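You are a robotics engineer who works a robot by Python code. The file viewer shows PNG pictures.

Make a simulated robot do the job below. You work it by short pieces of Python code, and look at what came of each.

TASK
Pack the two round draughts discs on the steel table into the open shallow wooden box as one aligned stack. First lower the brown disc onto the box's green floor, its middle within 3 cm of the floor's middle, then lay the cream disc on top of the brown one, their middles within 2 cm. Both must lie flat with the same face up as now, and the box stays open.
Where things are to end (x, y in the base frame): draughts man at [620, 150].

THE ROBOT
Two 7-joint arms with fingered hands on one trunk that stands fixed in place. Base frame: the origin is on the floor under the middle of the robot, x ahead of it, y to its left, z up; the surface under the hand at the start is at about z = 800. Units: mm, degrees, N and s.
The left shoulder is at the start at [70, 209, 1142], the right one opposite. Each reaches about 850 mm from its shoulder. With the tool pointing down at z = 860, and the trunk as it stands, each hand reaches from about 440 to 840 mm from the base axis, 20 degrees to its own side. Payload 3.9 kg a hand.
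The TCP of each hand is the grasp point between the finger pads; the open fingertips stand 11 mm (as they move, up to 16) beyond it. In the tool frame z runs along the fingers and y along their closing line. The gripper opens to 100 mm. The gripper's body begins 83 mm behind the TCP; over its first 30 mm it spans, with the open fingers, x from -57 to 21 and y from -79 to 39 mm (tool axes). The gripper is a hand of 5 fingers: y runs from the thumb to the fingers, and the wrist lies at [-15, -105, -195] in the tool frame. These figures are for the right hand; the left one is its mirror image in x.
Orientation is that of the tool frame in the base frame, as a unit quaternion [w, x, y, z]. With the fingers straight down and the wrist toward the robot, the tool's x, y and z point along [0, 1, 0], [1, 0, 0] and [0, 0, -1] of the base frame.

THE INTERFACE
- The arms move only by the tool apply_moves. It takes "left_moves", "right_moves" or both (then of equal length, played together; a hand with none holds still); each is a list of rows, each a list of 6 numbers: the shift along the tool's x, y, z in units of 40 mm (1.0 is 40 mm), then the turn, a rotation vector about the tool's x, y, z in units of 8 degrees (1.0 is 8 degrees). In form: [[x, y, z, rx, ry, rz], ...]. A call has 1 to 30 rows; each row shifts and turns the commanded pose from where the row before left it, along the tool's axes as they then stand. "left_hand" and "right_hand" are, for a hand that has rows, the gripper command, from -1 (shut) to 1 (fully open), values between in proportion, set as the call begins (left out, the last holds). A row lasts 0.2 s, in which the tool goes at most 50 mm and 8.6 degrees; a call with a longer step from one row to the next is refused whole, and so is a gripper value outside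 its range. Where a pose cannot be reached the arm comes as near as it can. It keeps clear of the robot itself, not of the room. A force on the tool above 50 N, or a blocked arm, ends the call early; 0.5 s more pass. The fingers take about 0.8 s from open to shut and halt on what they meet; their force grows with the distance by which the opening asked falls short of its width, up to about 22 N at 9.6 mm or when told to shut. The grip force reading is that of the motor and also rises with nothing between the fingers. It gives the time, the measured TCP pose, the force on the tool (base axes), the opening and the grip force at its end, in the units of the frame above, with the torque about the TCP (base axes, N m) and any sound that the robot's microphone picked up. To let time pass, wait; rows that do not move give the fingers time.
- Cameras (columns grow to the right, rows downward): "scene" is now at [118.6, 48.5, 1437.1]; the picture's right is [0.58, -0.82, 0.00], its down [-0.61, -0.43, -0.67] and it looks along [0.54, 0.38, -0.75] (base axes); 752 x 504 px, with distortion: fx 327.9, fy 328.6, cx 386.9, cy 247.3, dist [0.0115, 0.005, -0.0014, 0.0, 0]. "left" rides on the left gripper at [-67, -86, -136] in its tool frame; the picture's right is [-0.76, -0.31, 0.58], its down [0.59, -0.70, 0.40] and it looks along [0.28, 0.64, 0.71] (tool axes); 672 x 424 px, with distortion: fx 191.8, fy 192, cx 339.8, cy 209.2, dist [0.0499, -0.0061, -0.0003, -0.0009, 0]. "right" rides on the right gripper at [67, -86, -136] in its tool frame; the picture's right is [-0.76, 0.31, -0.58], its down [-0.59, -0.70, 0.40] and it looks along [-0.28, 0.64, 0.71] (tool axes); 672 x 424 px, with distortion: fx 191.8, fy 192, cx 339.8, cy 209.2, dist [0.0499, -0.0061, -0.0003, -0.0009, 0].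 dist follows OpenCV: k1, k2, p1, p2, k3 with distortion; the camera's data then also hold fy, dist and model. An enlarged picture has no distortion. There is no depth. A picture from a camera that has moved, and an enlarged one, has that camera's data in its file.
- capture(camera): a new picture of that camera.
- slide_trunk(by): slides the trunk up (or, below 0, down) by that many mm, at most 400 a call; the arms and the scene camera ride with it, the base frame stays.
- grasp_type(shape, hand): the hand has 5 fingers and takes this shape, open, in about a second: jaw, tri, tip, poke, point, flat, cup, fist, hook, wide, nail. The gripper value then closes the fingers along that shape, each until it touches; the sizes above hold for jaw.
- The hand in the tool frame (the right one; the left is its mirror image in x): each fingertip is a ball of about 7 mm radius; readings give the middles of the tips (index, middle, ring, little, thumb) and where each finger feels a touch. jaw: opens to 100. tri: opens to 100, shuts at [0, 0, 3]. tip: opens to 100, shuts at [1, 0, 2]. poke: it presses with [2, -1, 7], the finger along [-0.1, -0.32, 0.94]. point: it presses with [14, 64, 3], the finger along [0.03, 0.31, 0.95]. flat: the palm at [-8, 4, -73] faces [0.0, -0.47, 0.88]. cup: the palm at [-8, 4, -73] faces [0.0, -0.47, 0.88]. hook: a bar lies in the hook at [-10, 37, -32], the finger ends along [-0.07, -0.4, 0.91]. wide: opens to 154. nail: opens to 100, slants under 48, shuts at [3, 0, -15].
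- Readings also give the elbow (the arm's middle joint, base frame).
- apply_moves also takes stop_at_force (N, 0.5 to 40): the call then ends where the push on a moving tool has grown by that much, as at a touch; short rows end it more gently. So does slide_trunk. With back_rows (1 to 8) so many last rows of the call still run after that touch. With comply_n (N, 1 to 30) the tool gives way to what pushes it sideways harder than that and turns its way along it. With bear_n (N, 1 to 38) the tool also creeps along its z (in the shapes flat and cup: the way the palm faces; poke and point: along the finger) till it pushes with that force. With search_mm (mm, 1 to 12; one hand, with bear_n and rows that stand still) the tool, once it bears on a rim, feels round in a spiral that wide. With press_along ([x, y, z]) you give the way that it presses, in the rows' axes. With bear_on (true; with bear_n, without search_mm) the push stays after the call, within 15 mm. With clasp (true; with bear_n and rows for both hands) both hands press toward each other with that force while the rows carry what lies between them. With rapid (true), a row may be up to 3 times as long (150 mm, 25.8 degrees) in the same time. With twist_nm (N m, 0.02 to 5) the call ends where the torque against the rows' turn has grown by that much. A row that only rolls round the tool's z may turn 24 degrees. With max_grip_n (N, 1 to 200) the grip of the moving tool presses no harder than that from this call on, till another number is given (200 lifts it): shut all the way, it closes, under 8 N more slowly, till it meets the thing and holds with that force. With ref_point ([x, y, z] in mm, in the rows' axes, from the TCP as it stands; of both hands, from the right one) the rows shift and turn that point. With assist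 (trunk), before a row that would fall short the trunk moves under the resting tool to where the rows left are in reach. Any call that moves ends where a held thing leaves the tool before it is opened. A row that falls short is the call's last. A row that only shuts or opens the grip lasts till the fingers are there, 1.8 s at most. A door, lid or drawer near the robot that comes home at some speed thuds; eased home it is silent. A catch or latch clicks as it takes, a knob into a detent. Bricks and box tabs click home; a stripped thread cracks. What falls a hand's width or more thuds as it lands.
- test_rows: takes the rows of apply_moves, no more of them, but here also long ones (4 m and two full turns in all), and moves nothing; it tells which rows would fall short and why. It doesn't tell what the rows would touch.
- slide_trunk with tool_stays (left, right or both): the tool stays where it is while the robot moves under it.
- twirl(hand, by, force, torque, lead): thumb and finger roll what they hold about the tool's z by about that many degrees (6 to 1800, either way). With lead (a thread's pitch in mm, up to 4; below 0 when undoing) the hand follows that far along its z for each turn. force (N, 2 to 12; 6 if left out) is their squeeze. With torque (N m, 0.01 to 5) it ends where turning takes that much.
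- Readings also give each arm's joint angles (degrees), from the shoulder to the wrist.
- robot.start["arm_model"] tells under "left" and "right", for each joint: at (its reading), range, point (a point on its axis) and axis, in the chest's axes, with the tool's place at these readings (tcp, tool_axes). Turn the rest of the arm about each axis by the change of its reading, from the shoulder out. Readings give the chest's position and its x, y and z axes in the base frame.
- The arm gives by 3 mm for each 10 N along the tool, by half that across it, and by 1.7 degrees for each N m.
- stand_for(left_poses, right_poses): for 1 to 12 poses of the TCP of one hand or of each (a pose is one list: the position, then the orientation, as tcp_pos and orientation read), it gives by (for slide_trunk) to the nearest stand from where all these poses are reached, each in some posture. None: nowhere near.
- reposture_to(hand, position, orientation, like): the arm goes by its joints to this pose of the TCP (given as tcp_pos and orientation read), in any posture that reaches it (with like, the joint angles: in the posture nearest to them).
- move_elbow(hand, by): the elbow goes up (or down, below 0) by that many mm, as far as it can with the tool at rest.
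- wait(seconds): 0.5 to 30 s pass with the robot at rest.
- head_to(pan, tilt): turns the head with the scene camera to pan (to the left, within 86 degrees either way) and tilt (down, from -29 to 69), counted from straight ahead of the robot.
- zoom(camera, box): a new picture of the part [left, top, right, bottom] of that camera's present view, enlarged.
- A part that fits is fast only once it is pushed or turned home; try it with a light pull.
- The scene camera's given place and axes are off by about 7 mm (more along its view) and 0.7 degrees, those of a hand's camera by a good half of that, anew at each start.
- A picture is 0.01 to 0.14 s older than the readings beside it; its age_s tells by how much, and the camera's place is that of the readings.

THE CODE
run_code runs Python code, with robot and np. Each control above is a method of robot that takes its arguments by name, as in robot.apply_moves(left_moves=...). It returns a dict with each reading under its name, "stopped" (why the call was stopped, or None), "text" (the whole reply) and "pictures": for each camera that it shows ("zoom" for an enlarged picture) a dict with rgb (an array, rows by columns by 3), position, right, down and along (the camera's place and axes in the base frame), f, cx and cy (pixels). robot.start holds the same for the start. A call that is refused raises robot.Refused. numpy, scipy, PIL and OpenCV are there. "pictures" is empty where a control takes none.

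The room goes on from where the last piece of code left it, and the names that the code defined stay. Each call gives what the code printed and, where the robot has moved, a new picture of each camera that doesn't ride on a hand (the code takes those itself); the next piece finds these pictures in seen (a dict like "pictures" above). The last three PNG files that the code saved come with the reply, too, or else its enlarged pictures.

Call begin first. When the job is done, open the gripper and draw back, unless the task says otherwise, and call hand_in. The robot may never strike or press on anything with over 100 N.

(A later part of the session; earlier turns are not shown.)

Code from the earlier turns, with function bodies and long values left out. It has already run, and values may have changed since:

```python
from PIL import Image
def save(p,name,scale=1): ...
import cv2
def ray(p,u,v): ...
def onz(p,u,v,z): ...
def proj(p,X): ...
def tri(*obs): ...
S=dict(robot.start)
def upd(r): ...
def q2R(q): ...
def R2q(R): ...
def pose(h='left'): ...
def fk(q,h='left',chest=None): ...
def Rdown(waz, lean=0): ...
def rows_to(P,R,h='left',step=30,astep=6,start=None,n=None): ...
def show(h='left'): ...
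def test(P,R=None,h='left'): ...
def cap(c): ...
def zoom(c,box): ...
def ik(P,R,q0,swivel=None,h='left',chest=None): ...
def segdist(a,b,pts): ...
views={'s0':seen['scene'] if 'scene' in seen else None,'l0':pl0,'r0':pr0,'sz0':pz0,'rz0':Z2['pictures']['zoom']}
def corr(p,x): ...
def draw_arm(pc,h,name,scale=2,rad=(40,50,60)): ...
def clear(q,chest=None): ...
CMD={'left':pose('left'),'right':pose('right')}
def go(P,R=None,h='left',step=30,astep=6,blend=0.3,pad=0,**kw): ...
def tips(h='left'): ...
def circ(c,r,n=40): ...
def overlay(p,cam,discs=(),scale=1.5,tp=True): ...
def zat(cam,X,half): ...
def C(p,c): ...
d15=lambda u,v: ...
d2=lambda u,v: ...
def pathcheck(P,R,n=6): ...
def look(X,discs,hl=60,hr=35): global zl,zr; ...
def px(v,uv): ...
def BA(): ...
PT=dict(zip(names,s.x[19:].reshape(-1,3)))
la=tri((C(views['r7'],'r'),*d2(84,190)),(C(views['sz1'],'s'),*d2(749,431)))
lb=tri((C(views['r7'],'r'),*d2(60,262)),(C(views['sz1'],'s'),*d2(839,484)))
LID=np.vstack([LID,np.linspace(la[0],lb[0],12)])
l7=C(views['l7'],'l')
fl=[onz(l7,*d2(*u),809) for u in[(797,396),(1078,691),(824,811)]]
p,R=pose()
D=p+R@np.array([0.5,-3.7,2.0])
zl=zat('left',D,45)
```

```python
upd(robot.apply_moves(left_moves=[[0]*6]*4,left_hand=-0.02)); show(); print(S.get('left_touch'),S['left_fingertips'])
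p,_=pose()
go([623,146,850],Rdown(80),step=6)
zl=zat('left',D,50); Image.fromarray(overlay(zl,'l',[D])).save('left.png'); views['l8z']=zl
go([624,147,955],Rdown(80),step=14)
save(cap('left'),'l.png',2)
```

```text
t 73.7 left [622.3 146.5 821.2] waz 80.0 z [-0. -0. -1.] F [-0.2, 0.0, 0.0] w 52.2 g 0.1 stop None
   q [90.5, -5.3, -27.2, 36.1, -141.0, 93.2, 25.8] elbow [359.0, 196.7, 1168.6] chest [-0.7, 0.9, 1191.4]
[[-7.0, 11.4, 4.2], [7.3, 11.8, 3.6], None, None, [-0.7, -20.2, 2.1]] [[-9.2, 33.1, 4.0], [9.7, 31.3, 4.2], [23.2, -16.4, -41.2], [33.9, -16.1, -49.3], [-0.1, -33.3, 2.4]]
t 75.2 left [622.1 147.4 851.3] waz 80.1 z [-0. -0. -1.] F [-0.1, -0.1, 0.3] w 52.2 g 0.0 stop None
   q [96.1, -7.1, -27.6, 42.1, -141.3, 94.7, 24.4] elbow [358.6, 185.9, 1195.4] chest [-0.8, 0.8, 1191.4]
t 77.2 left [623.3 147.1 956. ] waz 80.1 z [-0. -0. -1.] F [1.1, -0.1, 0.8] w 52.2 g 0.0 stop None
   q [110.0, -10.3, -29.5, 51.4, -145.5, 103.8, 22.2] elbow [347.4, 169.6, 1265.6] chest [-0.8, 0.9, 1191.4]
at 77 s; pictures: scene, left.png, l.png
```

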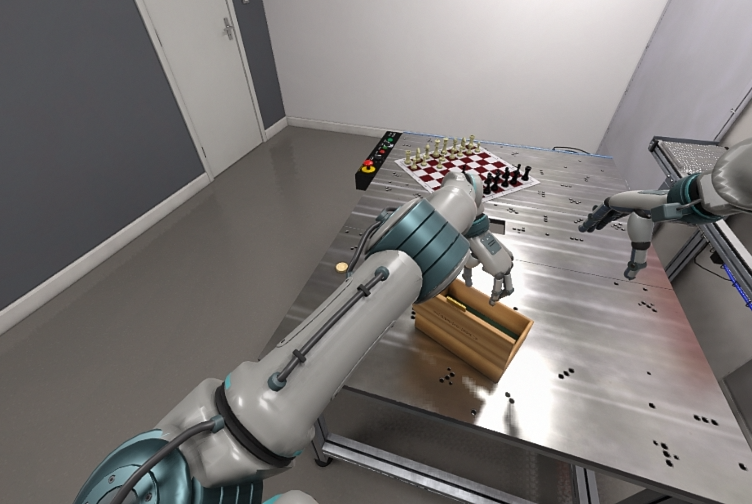

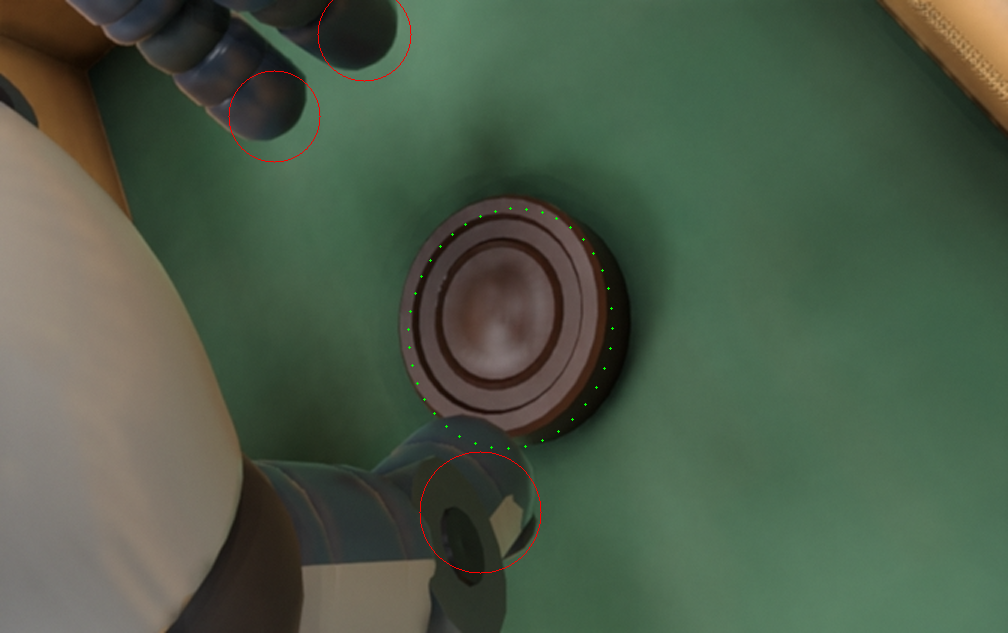

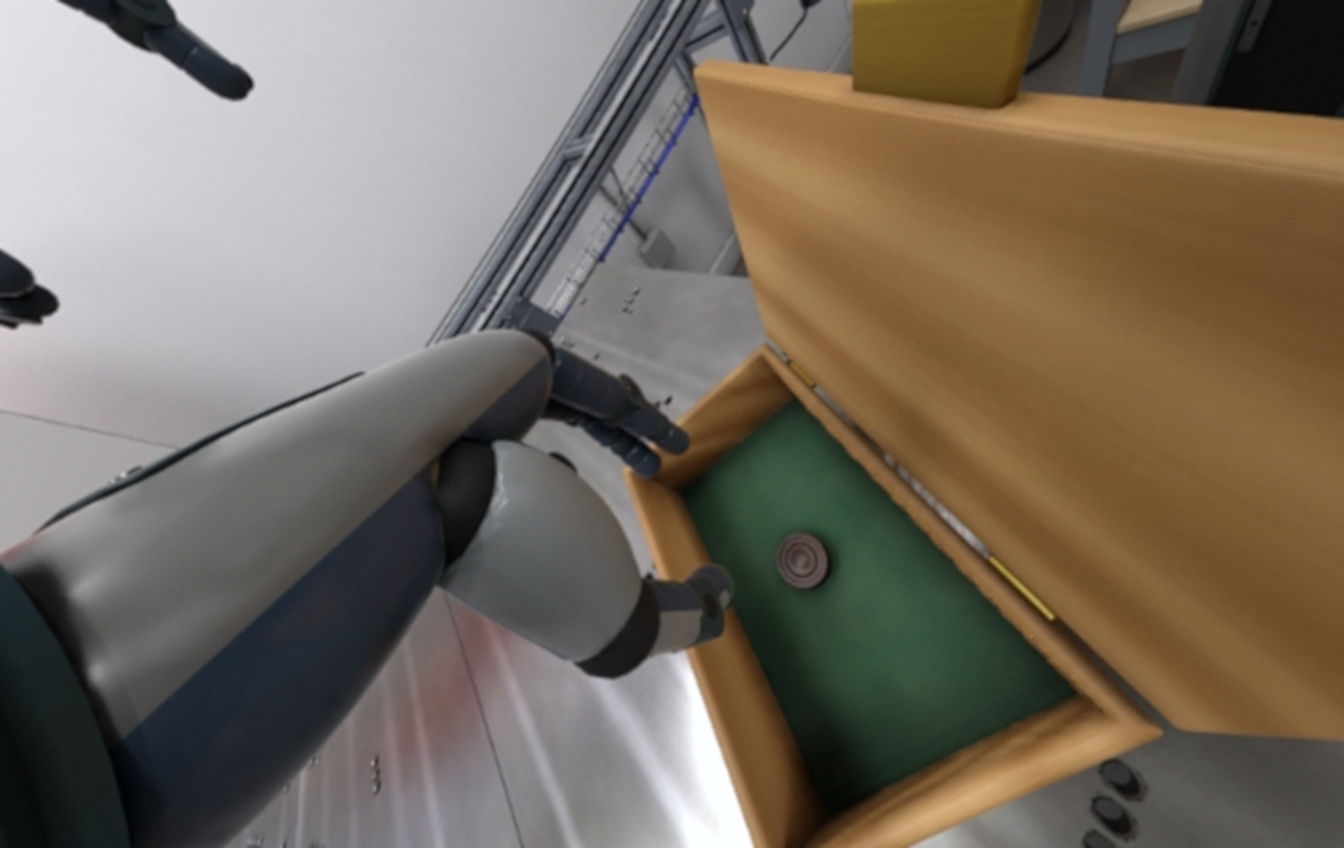

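```python
BR=onz(C(views['l8z'],'l'),*d15(500,314),817); print('brown in box',BR)
go([635,330,960],Rdown(134),step=14,astep=4)
Cm=PT['cream'].copy()
for waz in (160,170,180):
    q,c=ik(np.array([603,552,812]),Rdown(waz),np.array(S['left_joint angles'])); print(waz,q.round(0),round(c,2),clear(q))
pathcheck([603,552,920],Rdown(170))
rows=rows_to([603,552,920],Rdown(170),start=CMD['left'])+rows_to([603,552,810],Rdown(170),start=(np.array([603,552,920.]),Rdown(170)))
print(robot.test_rows(left_moves=rows)['text'])
```

```text
brown in box [623.7  147.75 817.  ]
t 80.4 left [634.3 329.2 960.9] waz 133.7 z [-0.   -0.01 -1.  ] F [0.1, 0.5, -0.4] w 52.2 g 0.1 stop None
   q [116.0, -1.9, -41.4, 70.2, -119.0, 80.5, 48.9] elbow [340.8, 219.8, 1299.7] chest [0.3, 0.3, 1190.5]
160 [  85.   30.  -38.   32. -109.   68.   66.] 0.01 {'fore': 227, 'wr': 330, 'cam': 250, 'camrim': 267}
170 [  91.   25.  -40.   44. -102.   60.   70.] 0.01 {'fore': 217, 'wr': 314, 'cam': 232, 'camrim': 249}
180 [ 94.  21. -41.  53. -96.  52.  75.] 0.01 {'fore': 207, 'wr': 296, 'cam': 215, 'camrim': 232}
0.0 [ 116.   -2.  -41.   71. -119.   80.   49.] 0.0 {'fore': 194, 'wr': 204, 'cam': 104, 'camrim': 235}
0.2 [ 115.    1.  -43.   71. -116.   78.   51.] 0.0 {'fore': 206, 'wr': 222, 'cam': 123, 'camrim': 241}
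0.4 [ 113.    5.  -46.   69. -113.   76.   54.] 0.0 {'fore': 220, 'wr': 245, 'cam': 146, 'camrim': 250}
0.6 [ 111.    9.  -47.   67. -111.   73.   58.] 0.0 {'fore': 233, 'wr': 271, 'cam': 173, 'camrim': 263}
0.8 [ 109.   14.  -49.   63. -109.   71.   63.] 0.0 {'fore': 245, 'wr': 298, 'cam': 201, 'camrim': 279}
1.0 [ 105.   19.  -51.   57. -107.   69.   69.] 0.0 {'fore': 255, 'wr': 326, 'cam': 231, 'camrim': 298}
every row is in reach
left fingertips at the last pose, as now bent (base frame): [[633.0, 538.0, 806.0], [635.0, 556.0, 806.0], [591.0, 578.0, 851.0], [593.0, 588.0, 859.0], [570.0, 558.0, 807.0]]
at 80 s; pictures: scene
```

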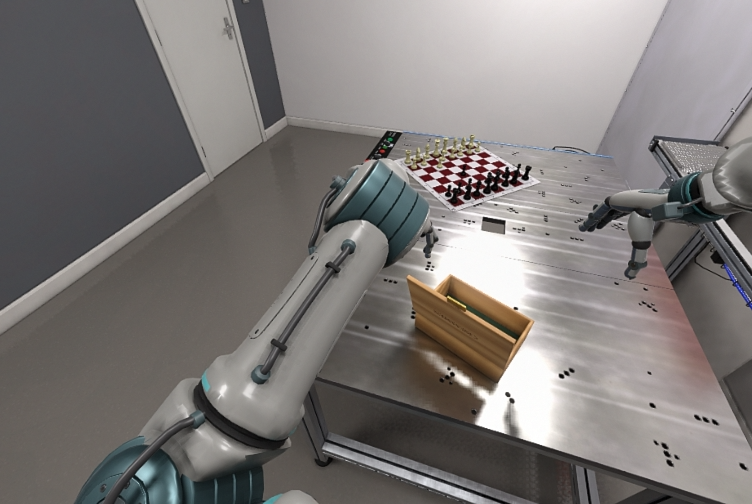

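```python
go([603,552,920],Rdown(170),step=20,astep=4)
go([603,552,850],Rdown(170),step=12,pad=3)
print(clear(S['left_joint angles']))
look([603,552,822],[Cm],60,25)
```

```text
t 83.3 left [603.  551.9 920.5] waz 169.8 z [ 0.   -0.01 -1.  ] F [-0.3, -0.7, 0.5] w 52.2 g 0.0 stop None
   q [104.7, 18.9, -51.1, 56.4, -106.8, 69.7, 69.3] elbow [328.6, 324.1, 1242.9] chest [0.3, 0.6, 1193.0]
t 85.1 left [602.3 553.2 849.6] waz 170.2 z [-0.  0. -1.] F [-0.3, 0.5, 0.0] w 52.2 g 0.1 stop None
   q [95.3, 21.8, -46.3, 50.3, -100.8, 64.3, 68.4] elbow [330.5, 335.1, 1194.7] chest [0.3, 0.5, 1193.0]
{'fore': 224, 'wr': 315, 'cam': 231, 'camrim': 263}
at 85 s; pictures: scene, left.png, right.png
```

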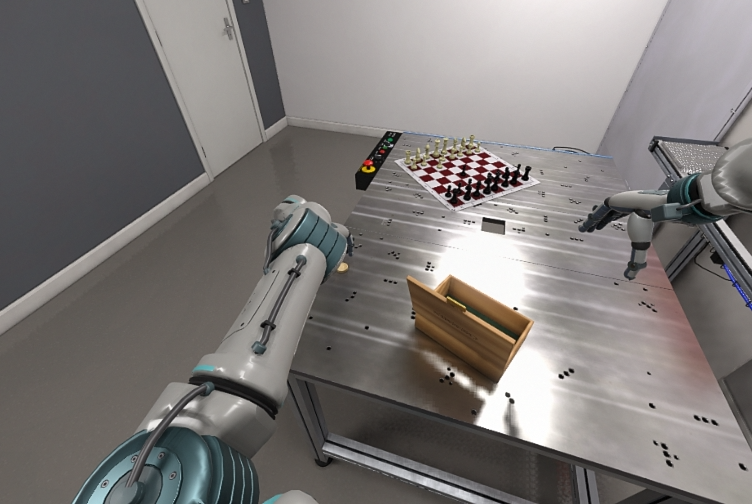

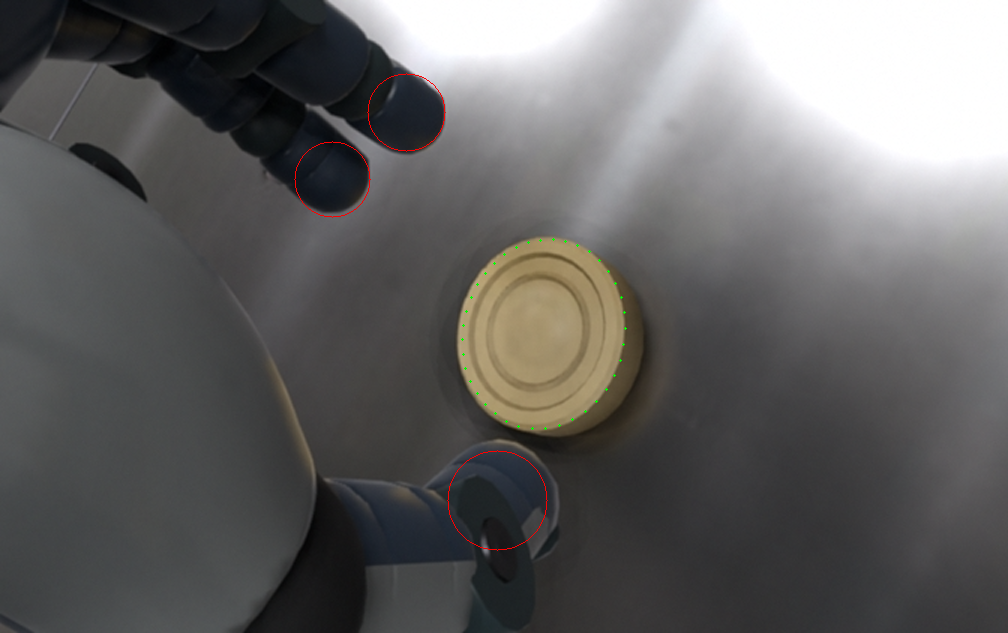

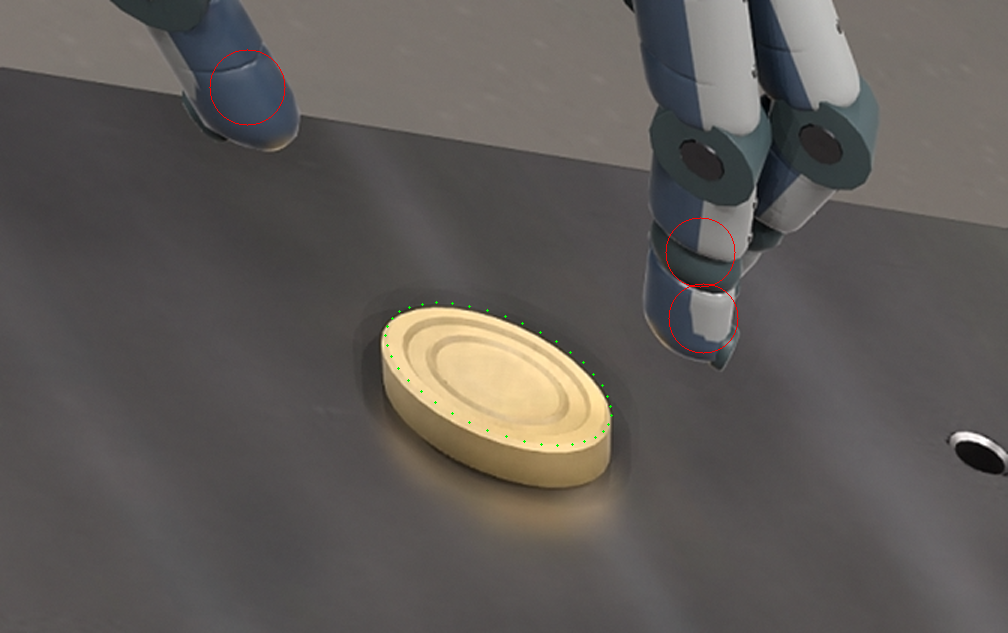

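```python
Cm=onz(C(zl,'l'),*d15(539,331),810); print(Cm)
T=Cm-Rdown(170)@np.array([0.5,-1.5,0]); print(T)
go([T[0],T[1],826],Rdown(170),step=8)
r=go([T[0],T[1],806],Rdown(170),step=1.5,stop_at_force=2.5)
print(S['left_fingertips'])
look([603,552,815],[Cm],50,22)
```

```text
[603.33 551.99 810.  ]
[604.72 551.24 810.  ]
t 86.0 left [603.6 549.4 827.2] waz 170.2 z [-0.  0. -1.] F [-0.7, -1.0, -0.2] w 52.2 g 0.0 stop None
   q [91.6, 22.6, -44.7, 47.0, -99.1, 62.6, 69.1] elbow [331.2, 339.2, 1177.0] chest [0.5, 0.6, 1193.0]
t 88.9 left [605.3 550.1 812.3] waz 170.2 z [-0.    0.01 -1.  ] F [0.3, 0.3, 0.3] w 52.1 g 0.1 stop stopped in row 12 (left hand): the force on the tool changed by as much as was asked; the commanded pose now lies on the row's line, as far along as the tool got
   q [88.6, 23.6, -43.9, 43.8, -98.1, 61.8, 69.9] elbow [324.3, 342.9, 1166.1] chest [0.3, 0.4, 1193.0]
[[-9.2, 33.1, 4.0], [9.7, 31.3, 4.2], [23.1, -16.8, -40.9], [33.9, -16.1, -49.3], [-0.3, -31.8, 3.2]]
at 89 s; pictures: scene, left.png, right.png
```

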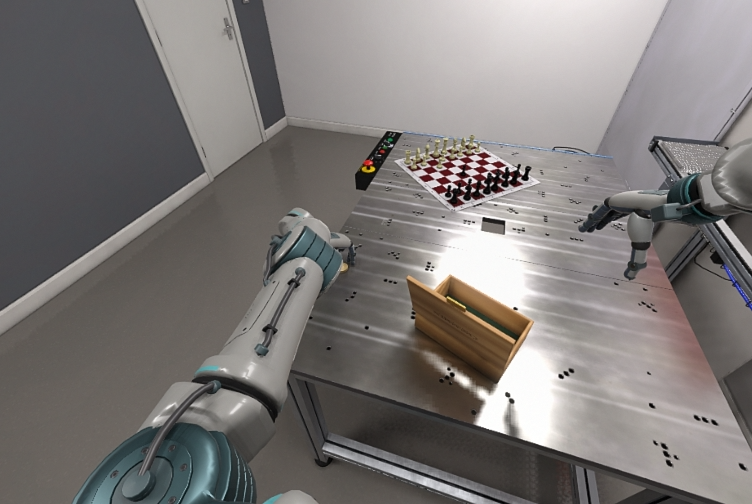

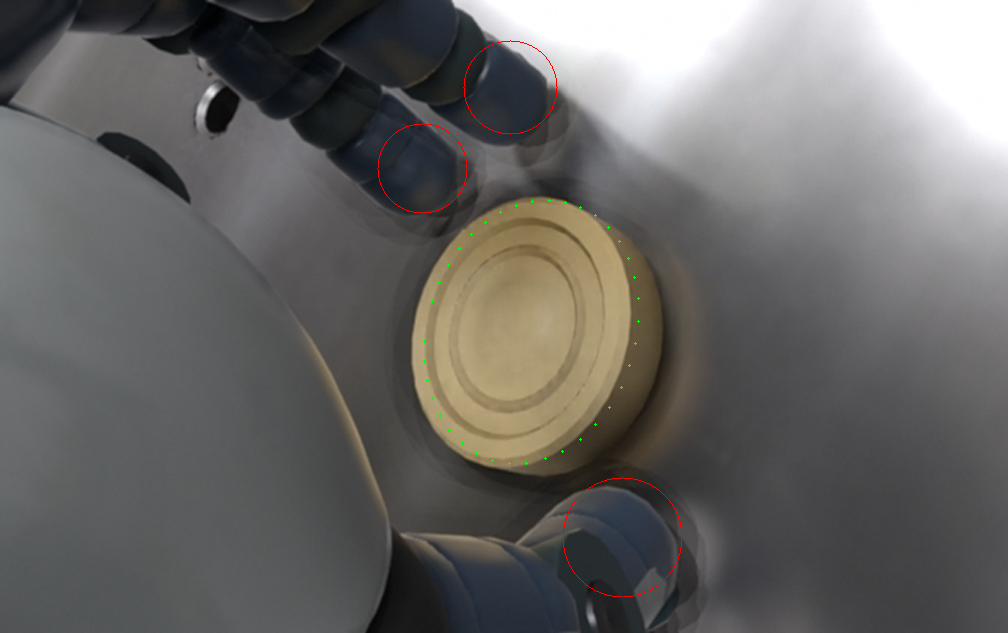

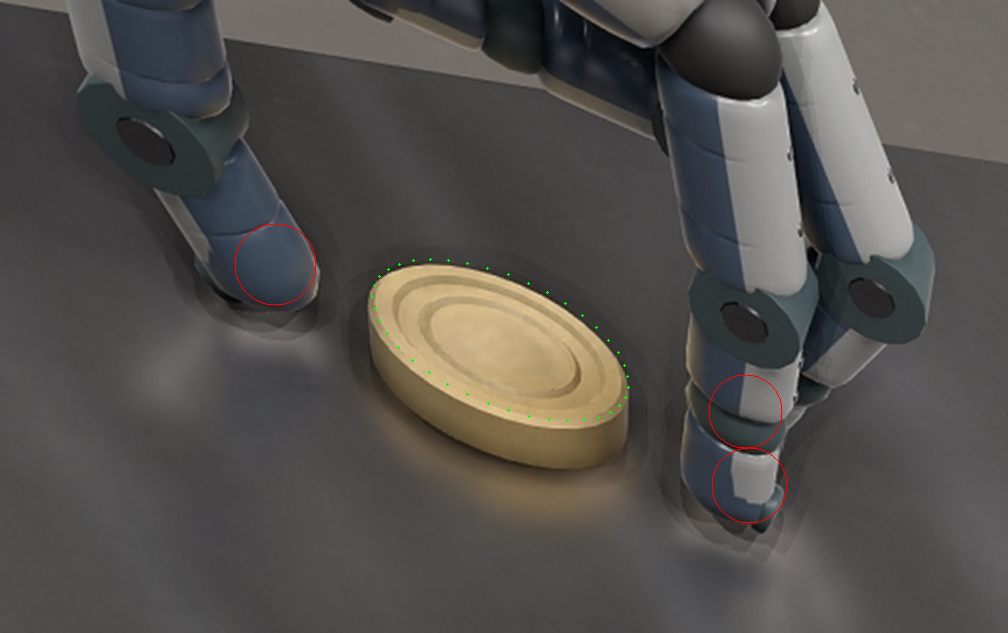

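```python
S.pop('left_touch',None)
r=upd(robot.apply_moves(left_moves=[[0]*6]*8,left_hand=-1,max_grip_n=6)); show(); print(S.get('left_touch'),S['left_fingertips'])
t=S.get('left_touch')
if t and t[0] and t[1] and t[4]:
    p,R=pose()
    go([p[0],p[1],842],step=5)
    print(S.get('left_touch'))
p,R=pose(); D=p+R@np.array([0.5,-3,2.0])
look(D,[D],45,20)
```

```text
t 91.7 left [605.3 550.3 812.4] waz 170.2 z [-0.  0. -1.] F [0.0, -0.5, 0.5] w 25.3 g 4.0 stop None
   q [88.7, 23.6, -43.8, 43.8, -98.1, 61.8, 69.9] elbow [324.3, 342.9, 1166.1] chest [0.3, 0.4, 1193.0]
[[-7.3, 13.4, 3.9], [6.8, 12.6, 4.2], None, None, [0.5, -19.9, 2.9]] [[-8.8, 17.9, 3.8], [8.9, 17.9, 4.5], [22.6, -18.5, -50.7], [31.8, -17.9, -58.7], [0.6, -25.8, 2.6]]
t 93.3 left [605.  551.5 841. ] waz 170.2 z [-0.  0. -1.] F [-0.4, -0.6, 0.7] w 25.3 g 3.9 stop None
   q [93.4, 22.0, -46.1, 48.4, -99.8, 63.8, 69.2] elbow [329.9, 335.1, 1188.7] chest [0.4, 0.5, 1193.0]
[[-7.0, 12.7, 3.7], [7.2, 12.5, 3.8], None, None, [0.0, -20.1, 2.7]]
at 93 s; pictures: scene, left.png, right.png
```

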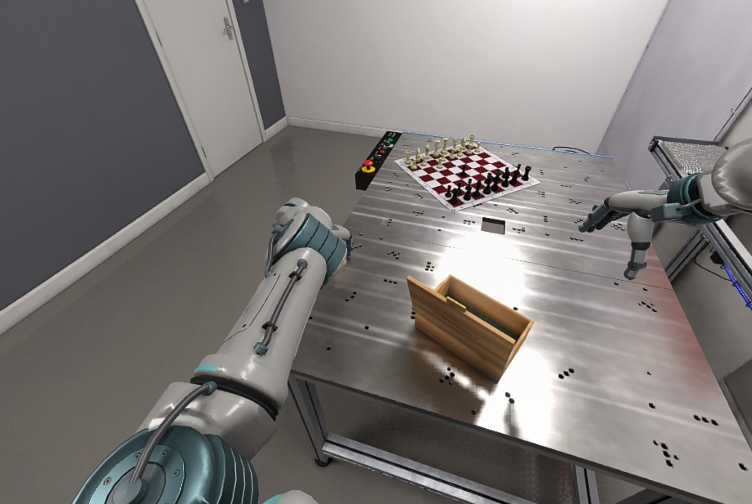

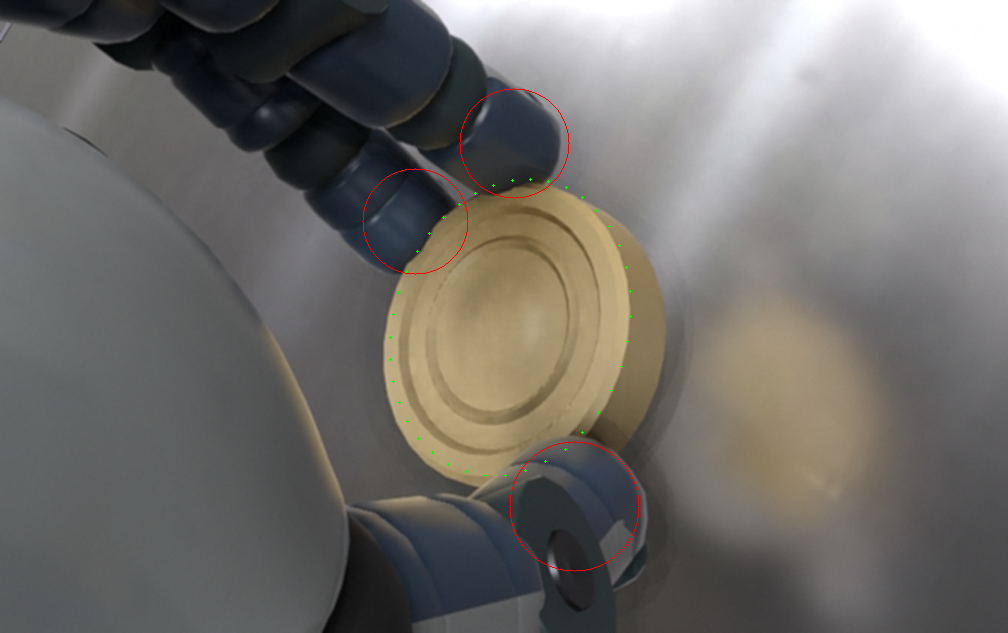

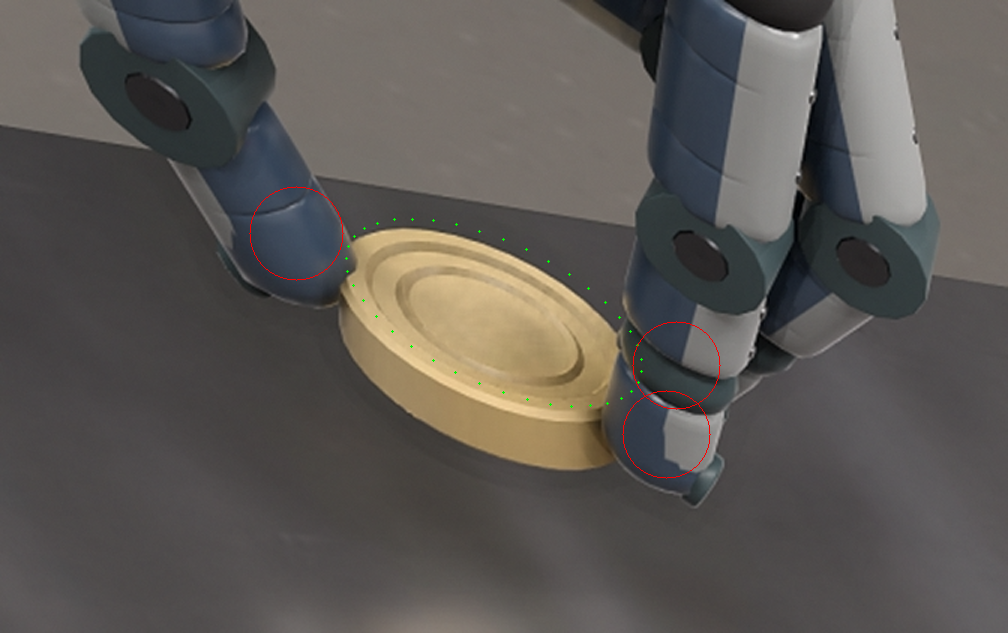

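```python
go([605,548,925],step=12)
go([635,330,958],Rdown(134),step=14,astep=3.5)
print(S.get('left_touch'),S['left_gripper_width'])
pathcheck([623,145,955],Rdown(80),5)
save(cap('right'),'r.png',2)
```

```text
t 95.1 left [603.9 547.3 924.9] waz 170.2 z [-0.  0. -1.] F [-0.1, -0.5, -0.3] w 25.3 g 4.4 stop None
   q [105.2, 16.9, -52.7, 58.4, -105.4, 69.8, 69.2] elbow [331.3, 313.5, 1246.9] chest [0.2, 0.3, 1193.0]
t 98.8 left [633.  330.8 958.8] waz 133.7 z [-0.  0. -1.] F [-0.5, 0.3, 0.2] w 26.6 g 4.6 stop None
   q [115.2, -2.7, -42.6, 70.7, -117.7, 81.2, 48.0] elbow [342.9, 218.0, 1295.3] chest [0.5, 0.4, 1192.9]
[[-7.4, 13.1, 4.5], [6.6, 13.3, 4.5], None, None, [-0.2, -19.6, 3.6]] 26.6
0.0 [ 115.   -3.  -43.   71. -117.   81.   48.] 0.0 {'fore': 192, 'wr': 203, 'cam': 103, 'camrim': 234}
0.25 [ 115.   -5.  -39.   69. -124.   86.   41.] 0.0 {'fore': 179, 'wr': 186, 'cam': 89, 'camrim': 226}
0.5 [ 114.   -7.  -36.   65. -130.   91.   34.] 0.0 {'fore': 170, 'wr': 177, 'cam': 79, 'camrim': 220}
0.75 [ 113.   -9.  -33.   60. -137.   97.   28.] 0.0 {'fore': 170, 'wr': 177, 'cam': 79, 'camrim': 216}
1.0 [ 110.  -11.  -30.   52. -144.  104.   22.] 0.0 {'fore': 174, 'wr': 192, 'cam': 91, 'camrim': 216}
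at 99 s; pictures: scene, r.png
```

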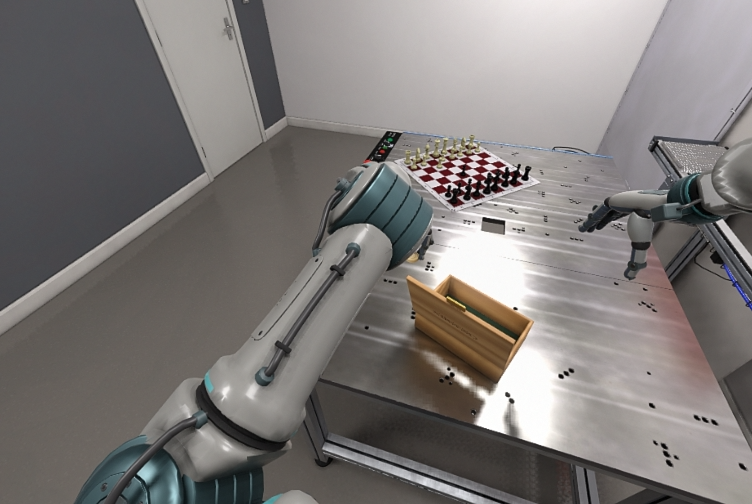

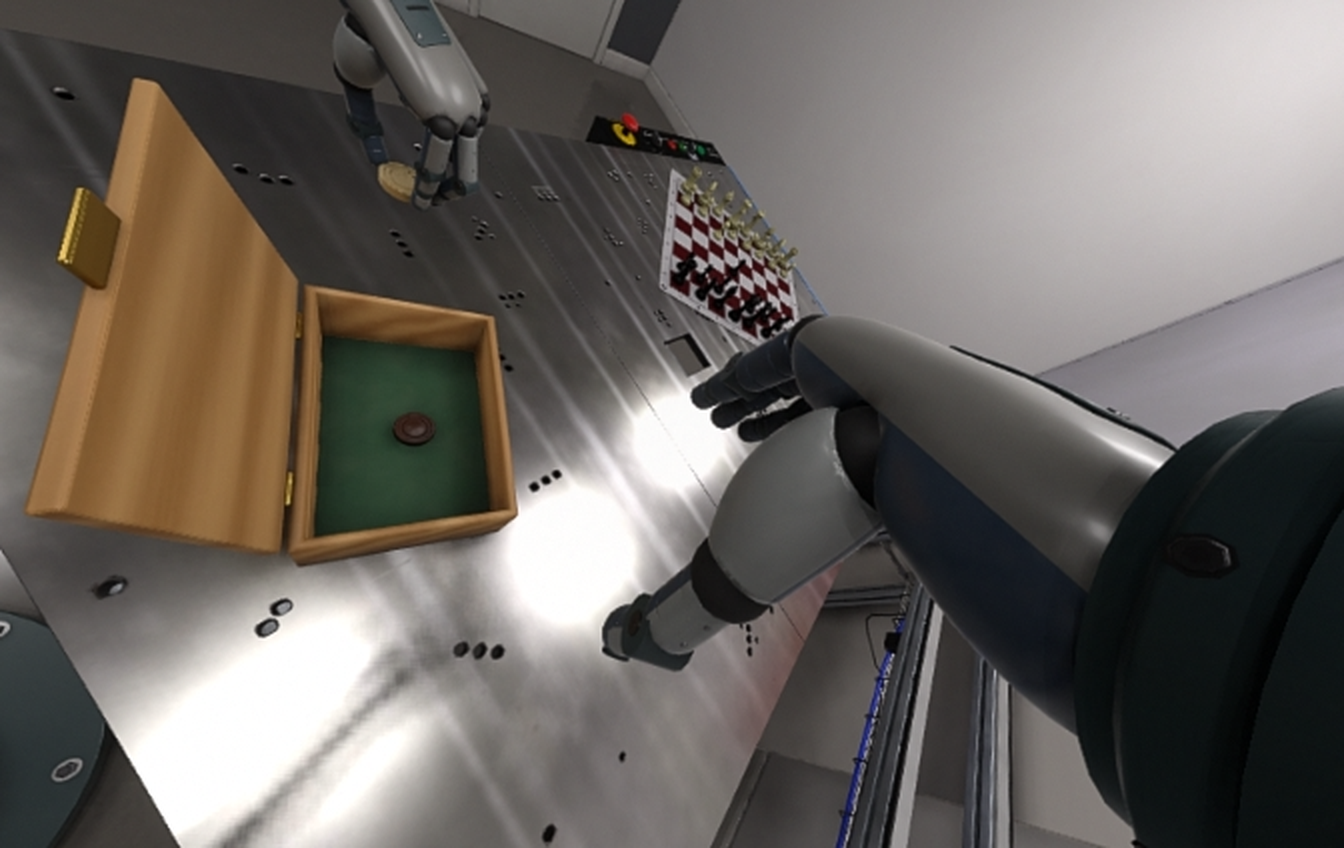

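```python
r=upd(robot.move_elbow(hand='left',by=25)); show()
CMD['left']=(pose()[0],Rdown(133.7))
go([623,145,955],Rdown(80),step=12,astep=3.5)
print(S.get('left_touch'))
pathcheck([623,145,828],Rdown(80),4)
```

```text
t 99.5 left [634.3 331.1 957.2] waz 133.8 z [-0.01 -0.   -1.  ] F [0.4, -1.2, -0.7] w 26.4 g 4.2 stop None
   q [120.3, 4.5, -31.4, 70.7, -126.9, 71.7, 52.8] elbow [330.2, 246.7, 1315.5] chest [-0.1, 1.1, 1194.9]
t 103.3 left [622.1 143.7 957.7] waz 80.2 z [-0. -0. -1.] F [0.8, 0.2, 0.5] w 26.4 g 4.1 stop None
   q [112.1, -7.7, -22.4, 52.3, -150.4, 99.3, 25.8] elbow [346.9, 181.9, 1273.6] chest [0.7, -0.4, 1193.7]
[[-7.0, 11.7, 3.8], [6.7, 12.5, 4.0], None, None, [-1.3, -20.5, 3.3]]
0.0 [ 112.   -7.  -22.   52. -150.   99.   25.] 0.0 {'fore': 179, 'wr': 192, 'cam': 91, 'camrim': 217}
0.33 [ 106.   -7.  -22.   50. -148.   96.   26.] 0.0 {'fore': 146, 'wr': 167, 'cam': 66, 'camrim': 174}
0.67 [ 100.   -6.  -21.   45. -147.   93.   26.] 0.0 {'fore': 113, 'wr': 151, 'cam': 55, 'camrim': 132}
1.0 [  93.   -4.  -21.   38. -146.   91.   27.] 0.0 {'fore': 79, 'wr': 140, 'cam': 44, 'camrim': 90}
at 103 s; pictures: scene
```

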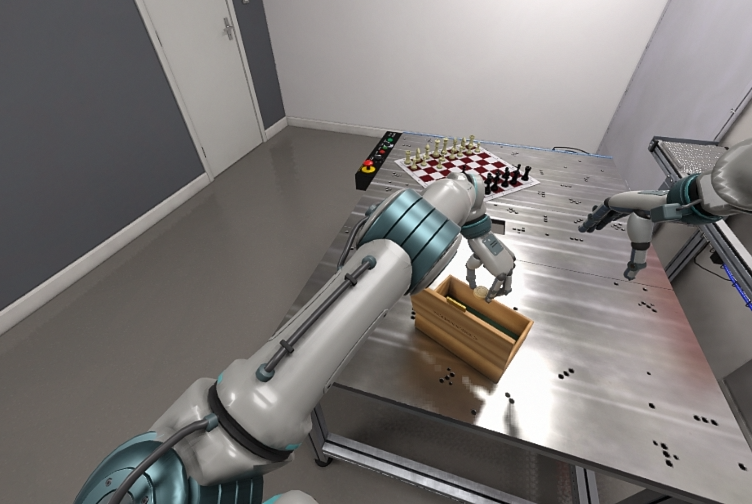

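```python
go([623,145,860],Rdown(80),step=8,stop_at_force=3)
print(clear(S['left_joint angles']),S.get('left_touch'))
p,R=pose(); D=p+R@np.array([0.5,-3,2.0])
zl=zat('left',(D+BR)/2,50); Image.fromarray(overlay(zl,'l',[D,BR])).save('left.png')
```

```text
t 107.6 left [623.7 145.6 861.2] waz 79.8 z [-0.01  0.   -1.  ] F [0.0, 0.1, 0.2] w 26.4 g 4.8 stop None
   q [98.2, -5.5, -22.6, 42.9, -146.1, 93.3, 26.0] elbow [358.8, 194.7, 1207.0] chest [0.8, -0.7, 1193.7]
{'fore': 106, 'wr': 150, 'cam': 54, 'camrim': 124} [[-6.7, 11.8, 4.2], [7.7, 11.6, 3.6], None, None, [-1.2, -21.3, 3.0]]
at 108 s; pictures: scene, left.png
```

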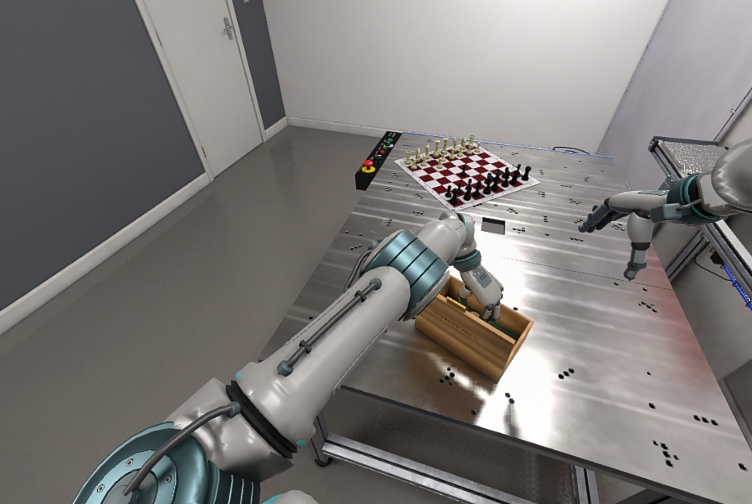

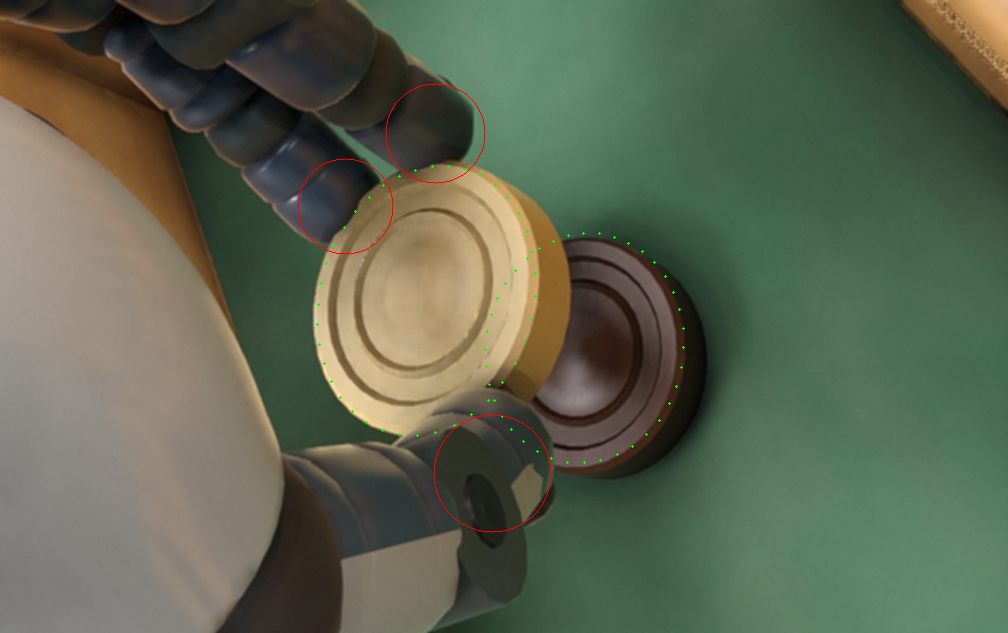

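```python
b=onz(C(zl,'l'),*d15(581,350),817); c=onz(C(zl,'l'),*d15(423,294),D[2]); print(b,c,b-c)
T=CMD['left'][0]+(b-c); print(T)
go([T[0],T[1],838],Rdown(80),step=5,stop_at_force=3,blend=0)
p,R=pose(); D=p+R@np.array([0.8,-3,2.0]); print(D)
r=go([T[0],T[1],822],Rdown(80),step=1,stop_at_force=1.5)
print(S.get('left_touch'))
p,R=pose(); D=p+R@np.array([0.8,-3,2.0]); print(D)
zl=zat('left',(D+BR)/2,45); Image.fromarray(overlay(zl,'l',[D,b])).save('left.png')
```

```text
[624.1 148.7 817. ] [624.35 148.72 859.2 ] [ -0.25  -0.02 -42.2 ]
[622.96 145.16 818.16]
t 109.0 left [623.8 144.5 837.5] waz 79.8 z [-0.  0. -1.] F [0.5, 0.0, 0.5] w 26.4 g 4.0 stop None
   q [93.9, -4.7, -22.9, 38.5, -145.4, 92.5, 26.8] elbow [357.8, 196.5, 1182.8] chest [0.7, -0.7, 1193.7]
[625.11 147.31 835.5 ]
t 111.8 left [622.9 143.3 830.5] waz 79.8 z [-0.  0. -1.] F [-0.7, -0.8, 0.9] w 26.0 g 4.5 stop stopped in row 11 (left hand): the force on the tool changed by as much as was asked; the commanded pose now lies on the row's line, as far along as the tool got
   q [92.5, -4.5, -23.0, 37.2, -145.1, 92.1, 27.0] elbow [359.1, 197.9, 1179.3] chest [0.5, -0.8, 1193.7]
[[-5.5, 12.0, 3.8], [6.7, 12.1, 3.7], None, None, [0.4, -19.4, 3.1]]
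[624.21 146.11 828.5 ]
at 112 s; pictures: scene, left.png
```

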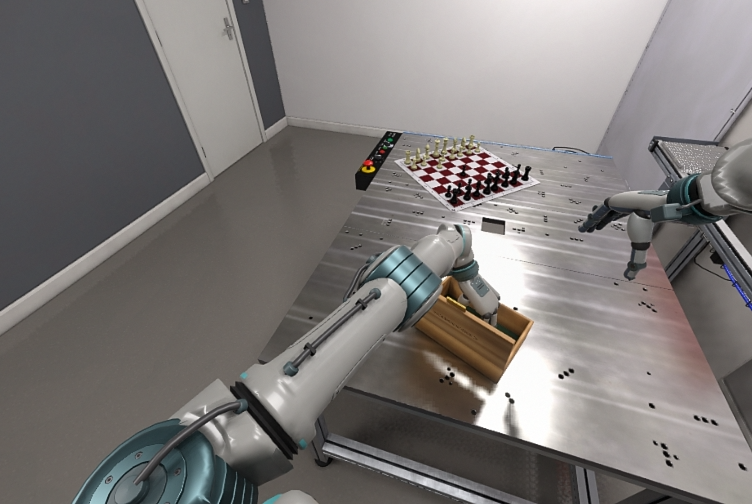

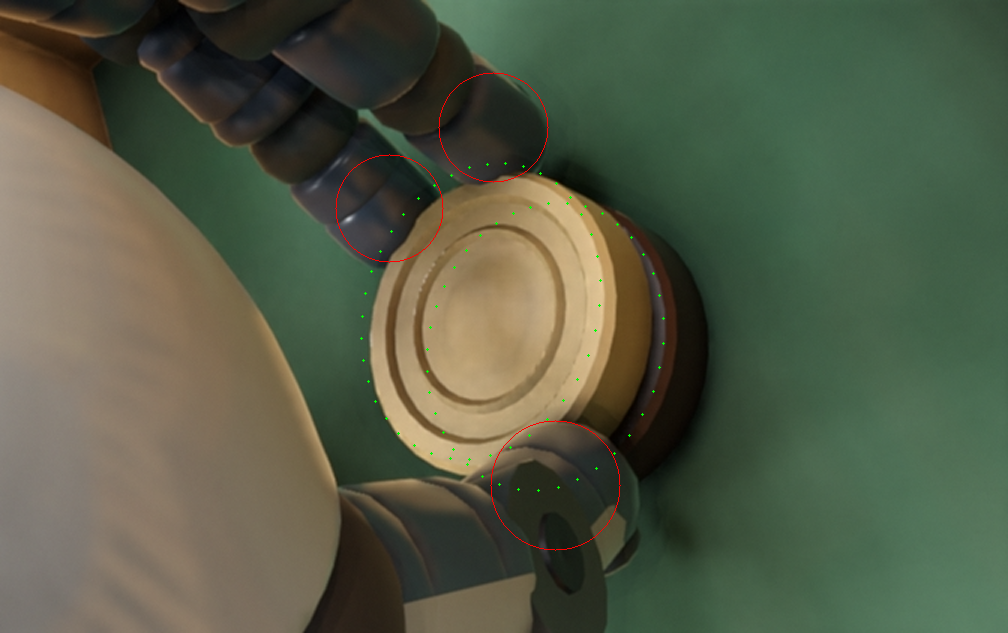

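```python
r=upd(robot.wait(seconds=1)); print(r['left_mean force'])
upd(robot.apply_moves(left_moves=[[0]*6]*5,left_hand=-0.04)); show()
zl=zat('left',(D+BR)/2,45); save(zl,'a.png',1.5)
p=CMD['left'][0]
go([p[0],p[1],865],Rdown(80),step=5)
zl=zat('left',(D+BR)/2,40); save(zl,'left.png',1.5); views['l9z']=zl
```

```text
[0.1, -0.17, 0.46]
t 114.5 left [622.9 143.4 830.1] waz 79.8 z [-0.  0. -1.] F [0.0, -0.8, 0.4] w 48.4 g 0.1 stop None
   q [92.5, -4.5, -23.0, 37.2, -145.1, 92.1, 27.0] elbow [359.1, 197.9, 1179.3] chest [0.7, -0.7, 1193.7]
t 116.3 left [622.2 144.7 863.9] waz 79.8 z [-0. -0. -1.] F [0.8, 0.7, -0.1] w 48.4 g 0.1 stop None
   q [98.9, -6.2, -23.4, 44.1, -145.3, 93.5, 25.4] elbow [356.7, 189.3, 1209.9] chest [0.6, -0.8, 1193.7]
at 116 s; pictures: scene, a.png, left.png
```

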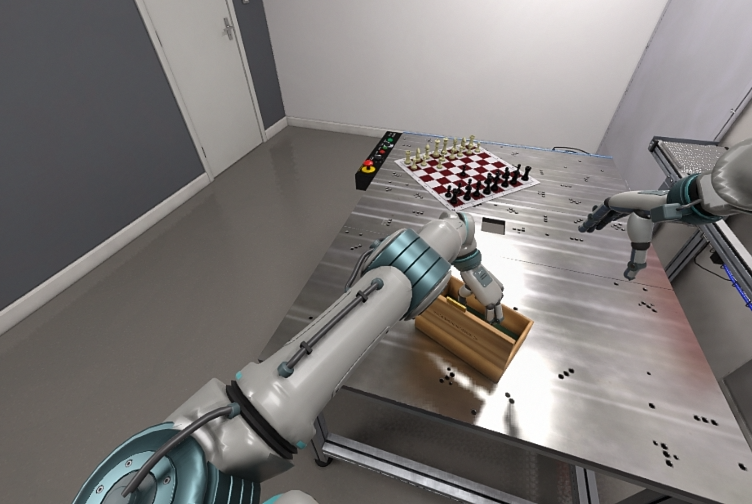

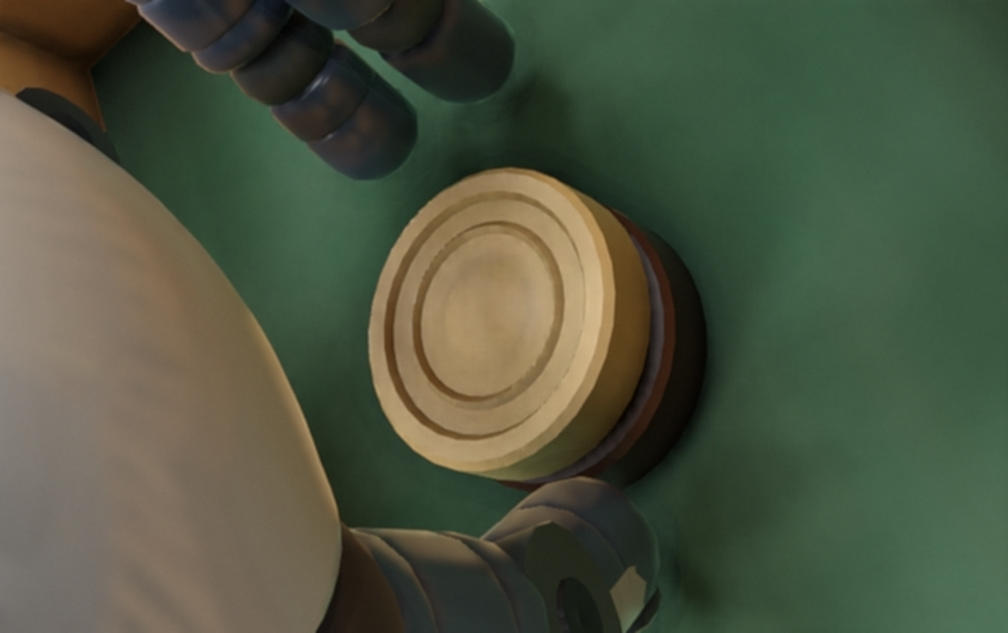

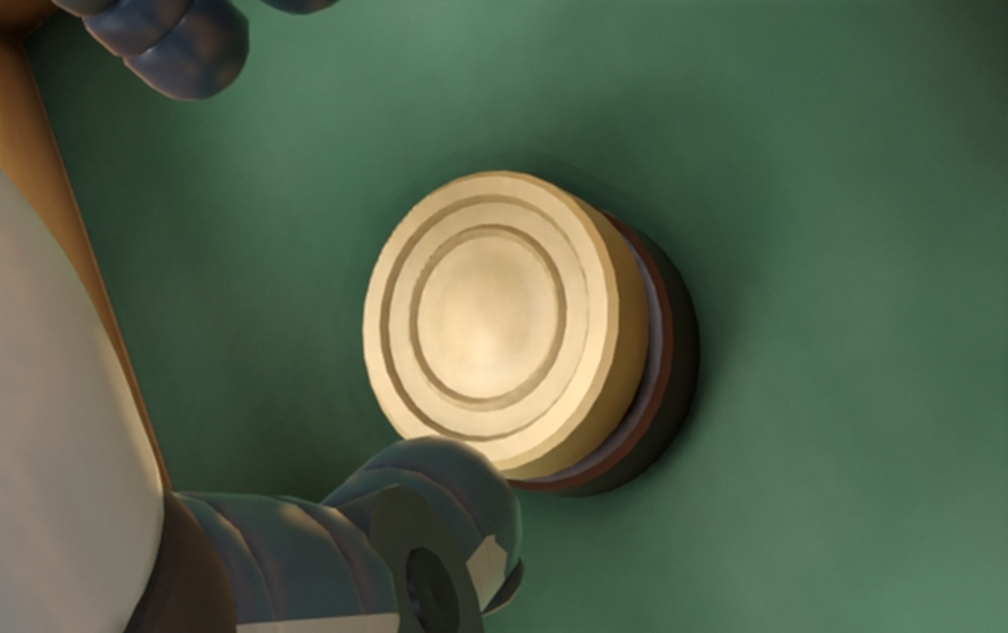

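```python
go([624,147,965],Rdown(80),step=14)
l10=cap('left')
go([620,380,1020],Rdown(138),step=18,astep=4.5)
upd(robot.apply_moves(left_moves=[[0]*6]*3,left_hand=1))
upd(robot.wait(seconds=4)); show()
pr=cap('right'); im=overlay(pr,'r',[],2,False)
for n in('FL','FR','NL','NR','lidLi','lidRo'):
    u=(proj(C(pr,'r'),PT[n])[0]+.5)*2; cv2.circle(im,(int(u[0]),int(u[1])),4,(0,255,255),1)
Image.fromarray(im).save('r.png')
zr=zat('right',[623,147,820],25); Image.fromarray(overlay(zr,'r',[np.array([620,149,826.])],1.5,False)).save('right.png')
print('cream',onz(C(views['l9z'],'l'),*d15(488,317),826.5),'brown',b)
save(zoom('scene',[370,120,590,390]),'z.png',1.5)
```

```text
t 118.3 left [623.3 147.  963. ] waz 79.8 z [-0.  0. -1.] F [0.2, -1.0, -0.1] w 48.4 g 0.1 stop None
   q [111.6, -8.5, -25.6, 51.4, -149.2, 102.3, 24.0] elbow [345.8, 177.5, 1271.4] chest [0.7, -0.7, 1193.7]
t 121.5 left [ 620.4  380.8 1023.7] waz 138.2 z [ 0.   -0.01 -1.  ] F [0.1, 1.0, 0.0] w 48.4 g 0.0 stop None
   q [123.6, 3.2, -43.1, 70.7, -127.0, 83.1, 52.1] elbow [320.6, 244.2, 1335.3] chest [-0.9, -0.5, 1193.5]
t 126.6 left [ 620.3  380.7 1023.5] waz 138.1 z [ 0. -0. -1.] F [0.5, 1.0, -0.2] w 99.3 g 0.1 stop None
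   q [123.6, 3.1, -43.1, 70.8, -127.0, 83.1, 52.0] elbow [320.6, 244.2, 1335.3] chest [-0.8, -0.5, 1193.5]
cream [624.75 146.95 826.5 ] brown [624.1 148.7 817. ]
at 127 s; pictures: scene, r.png, right.png, z.png
```

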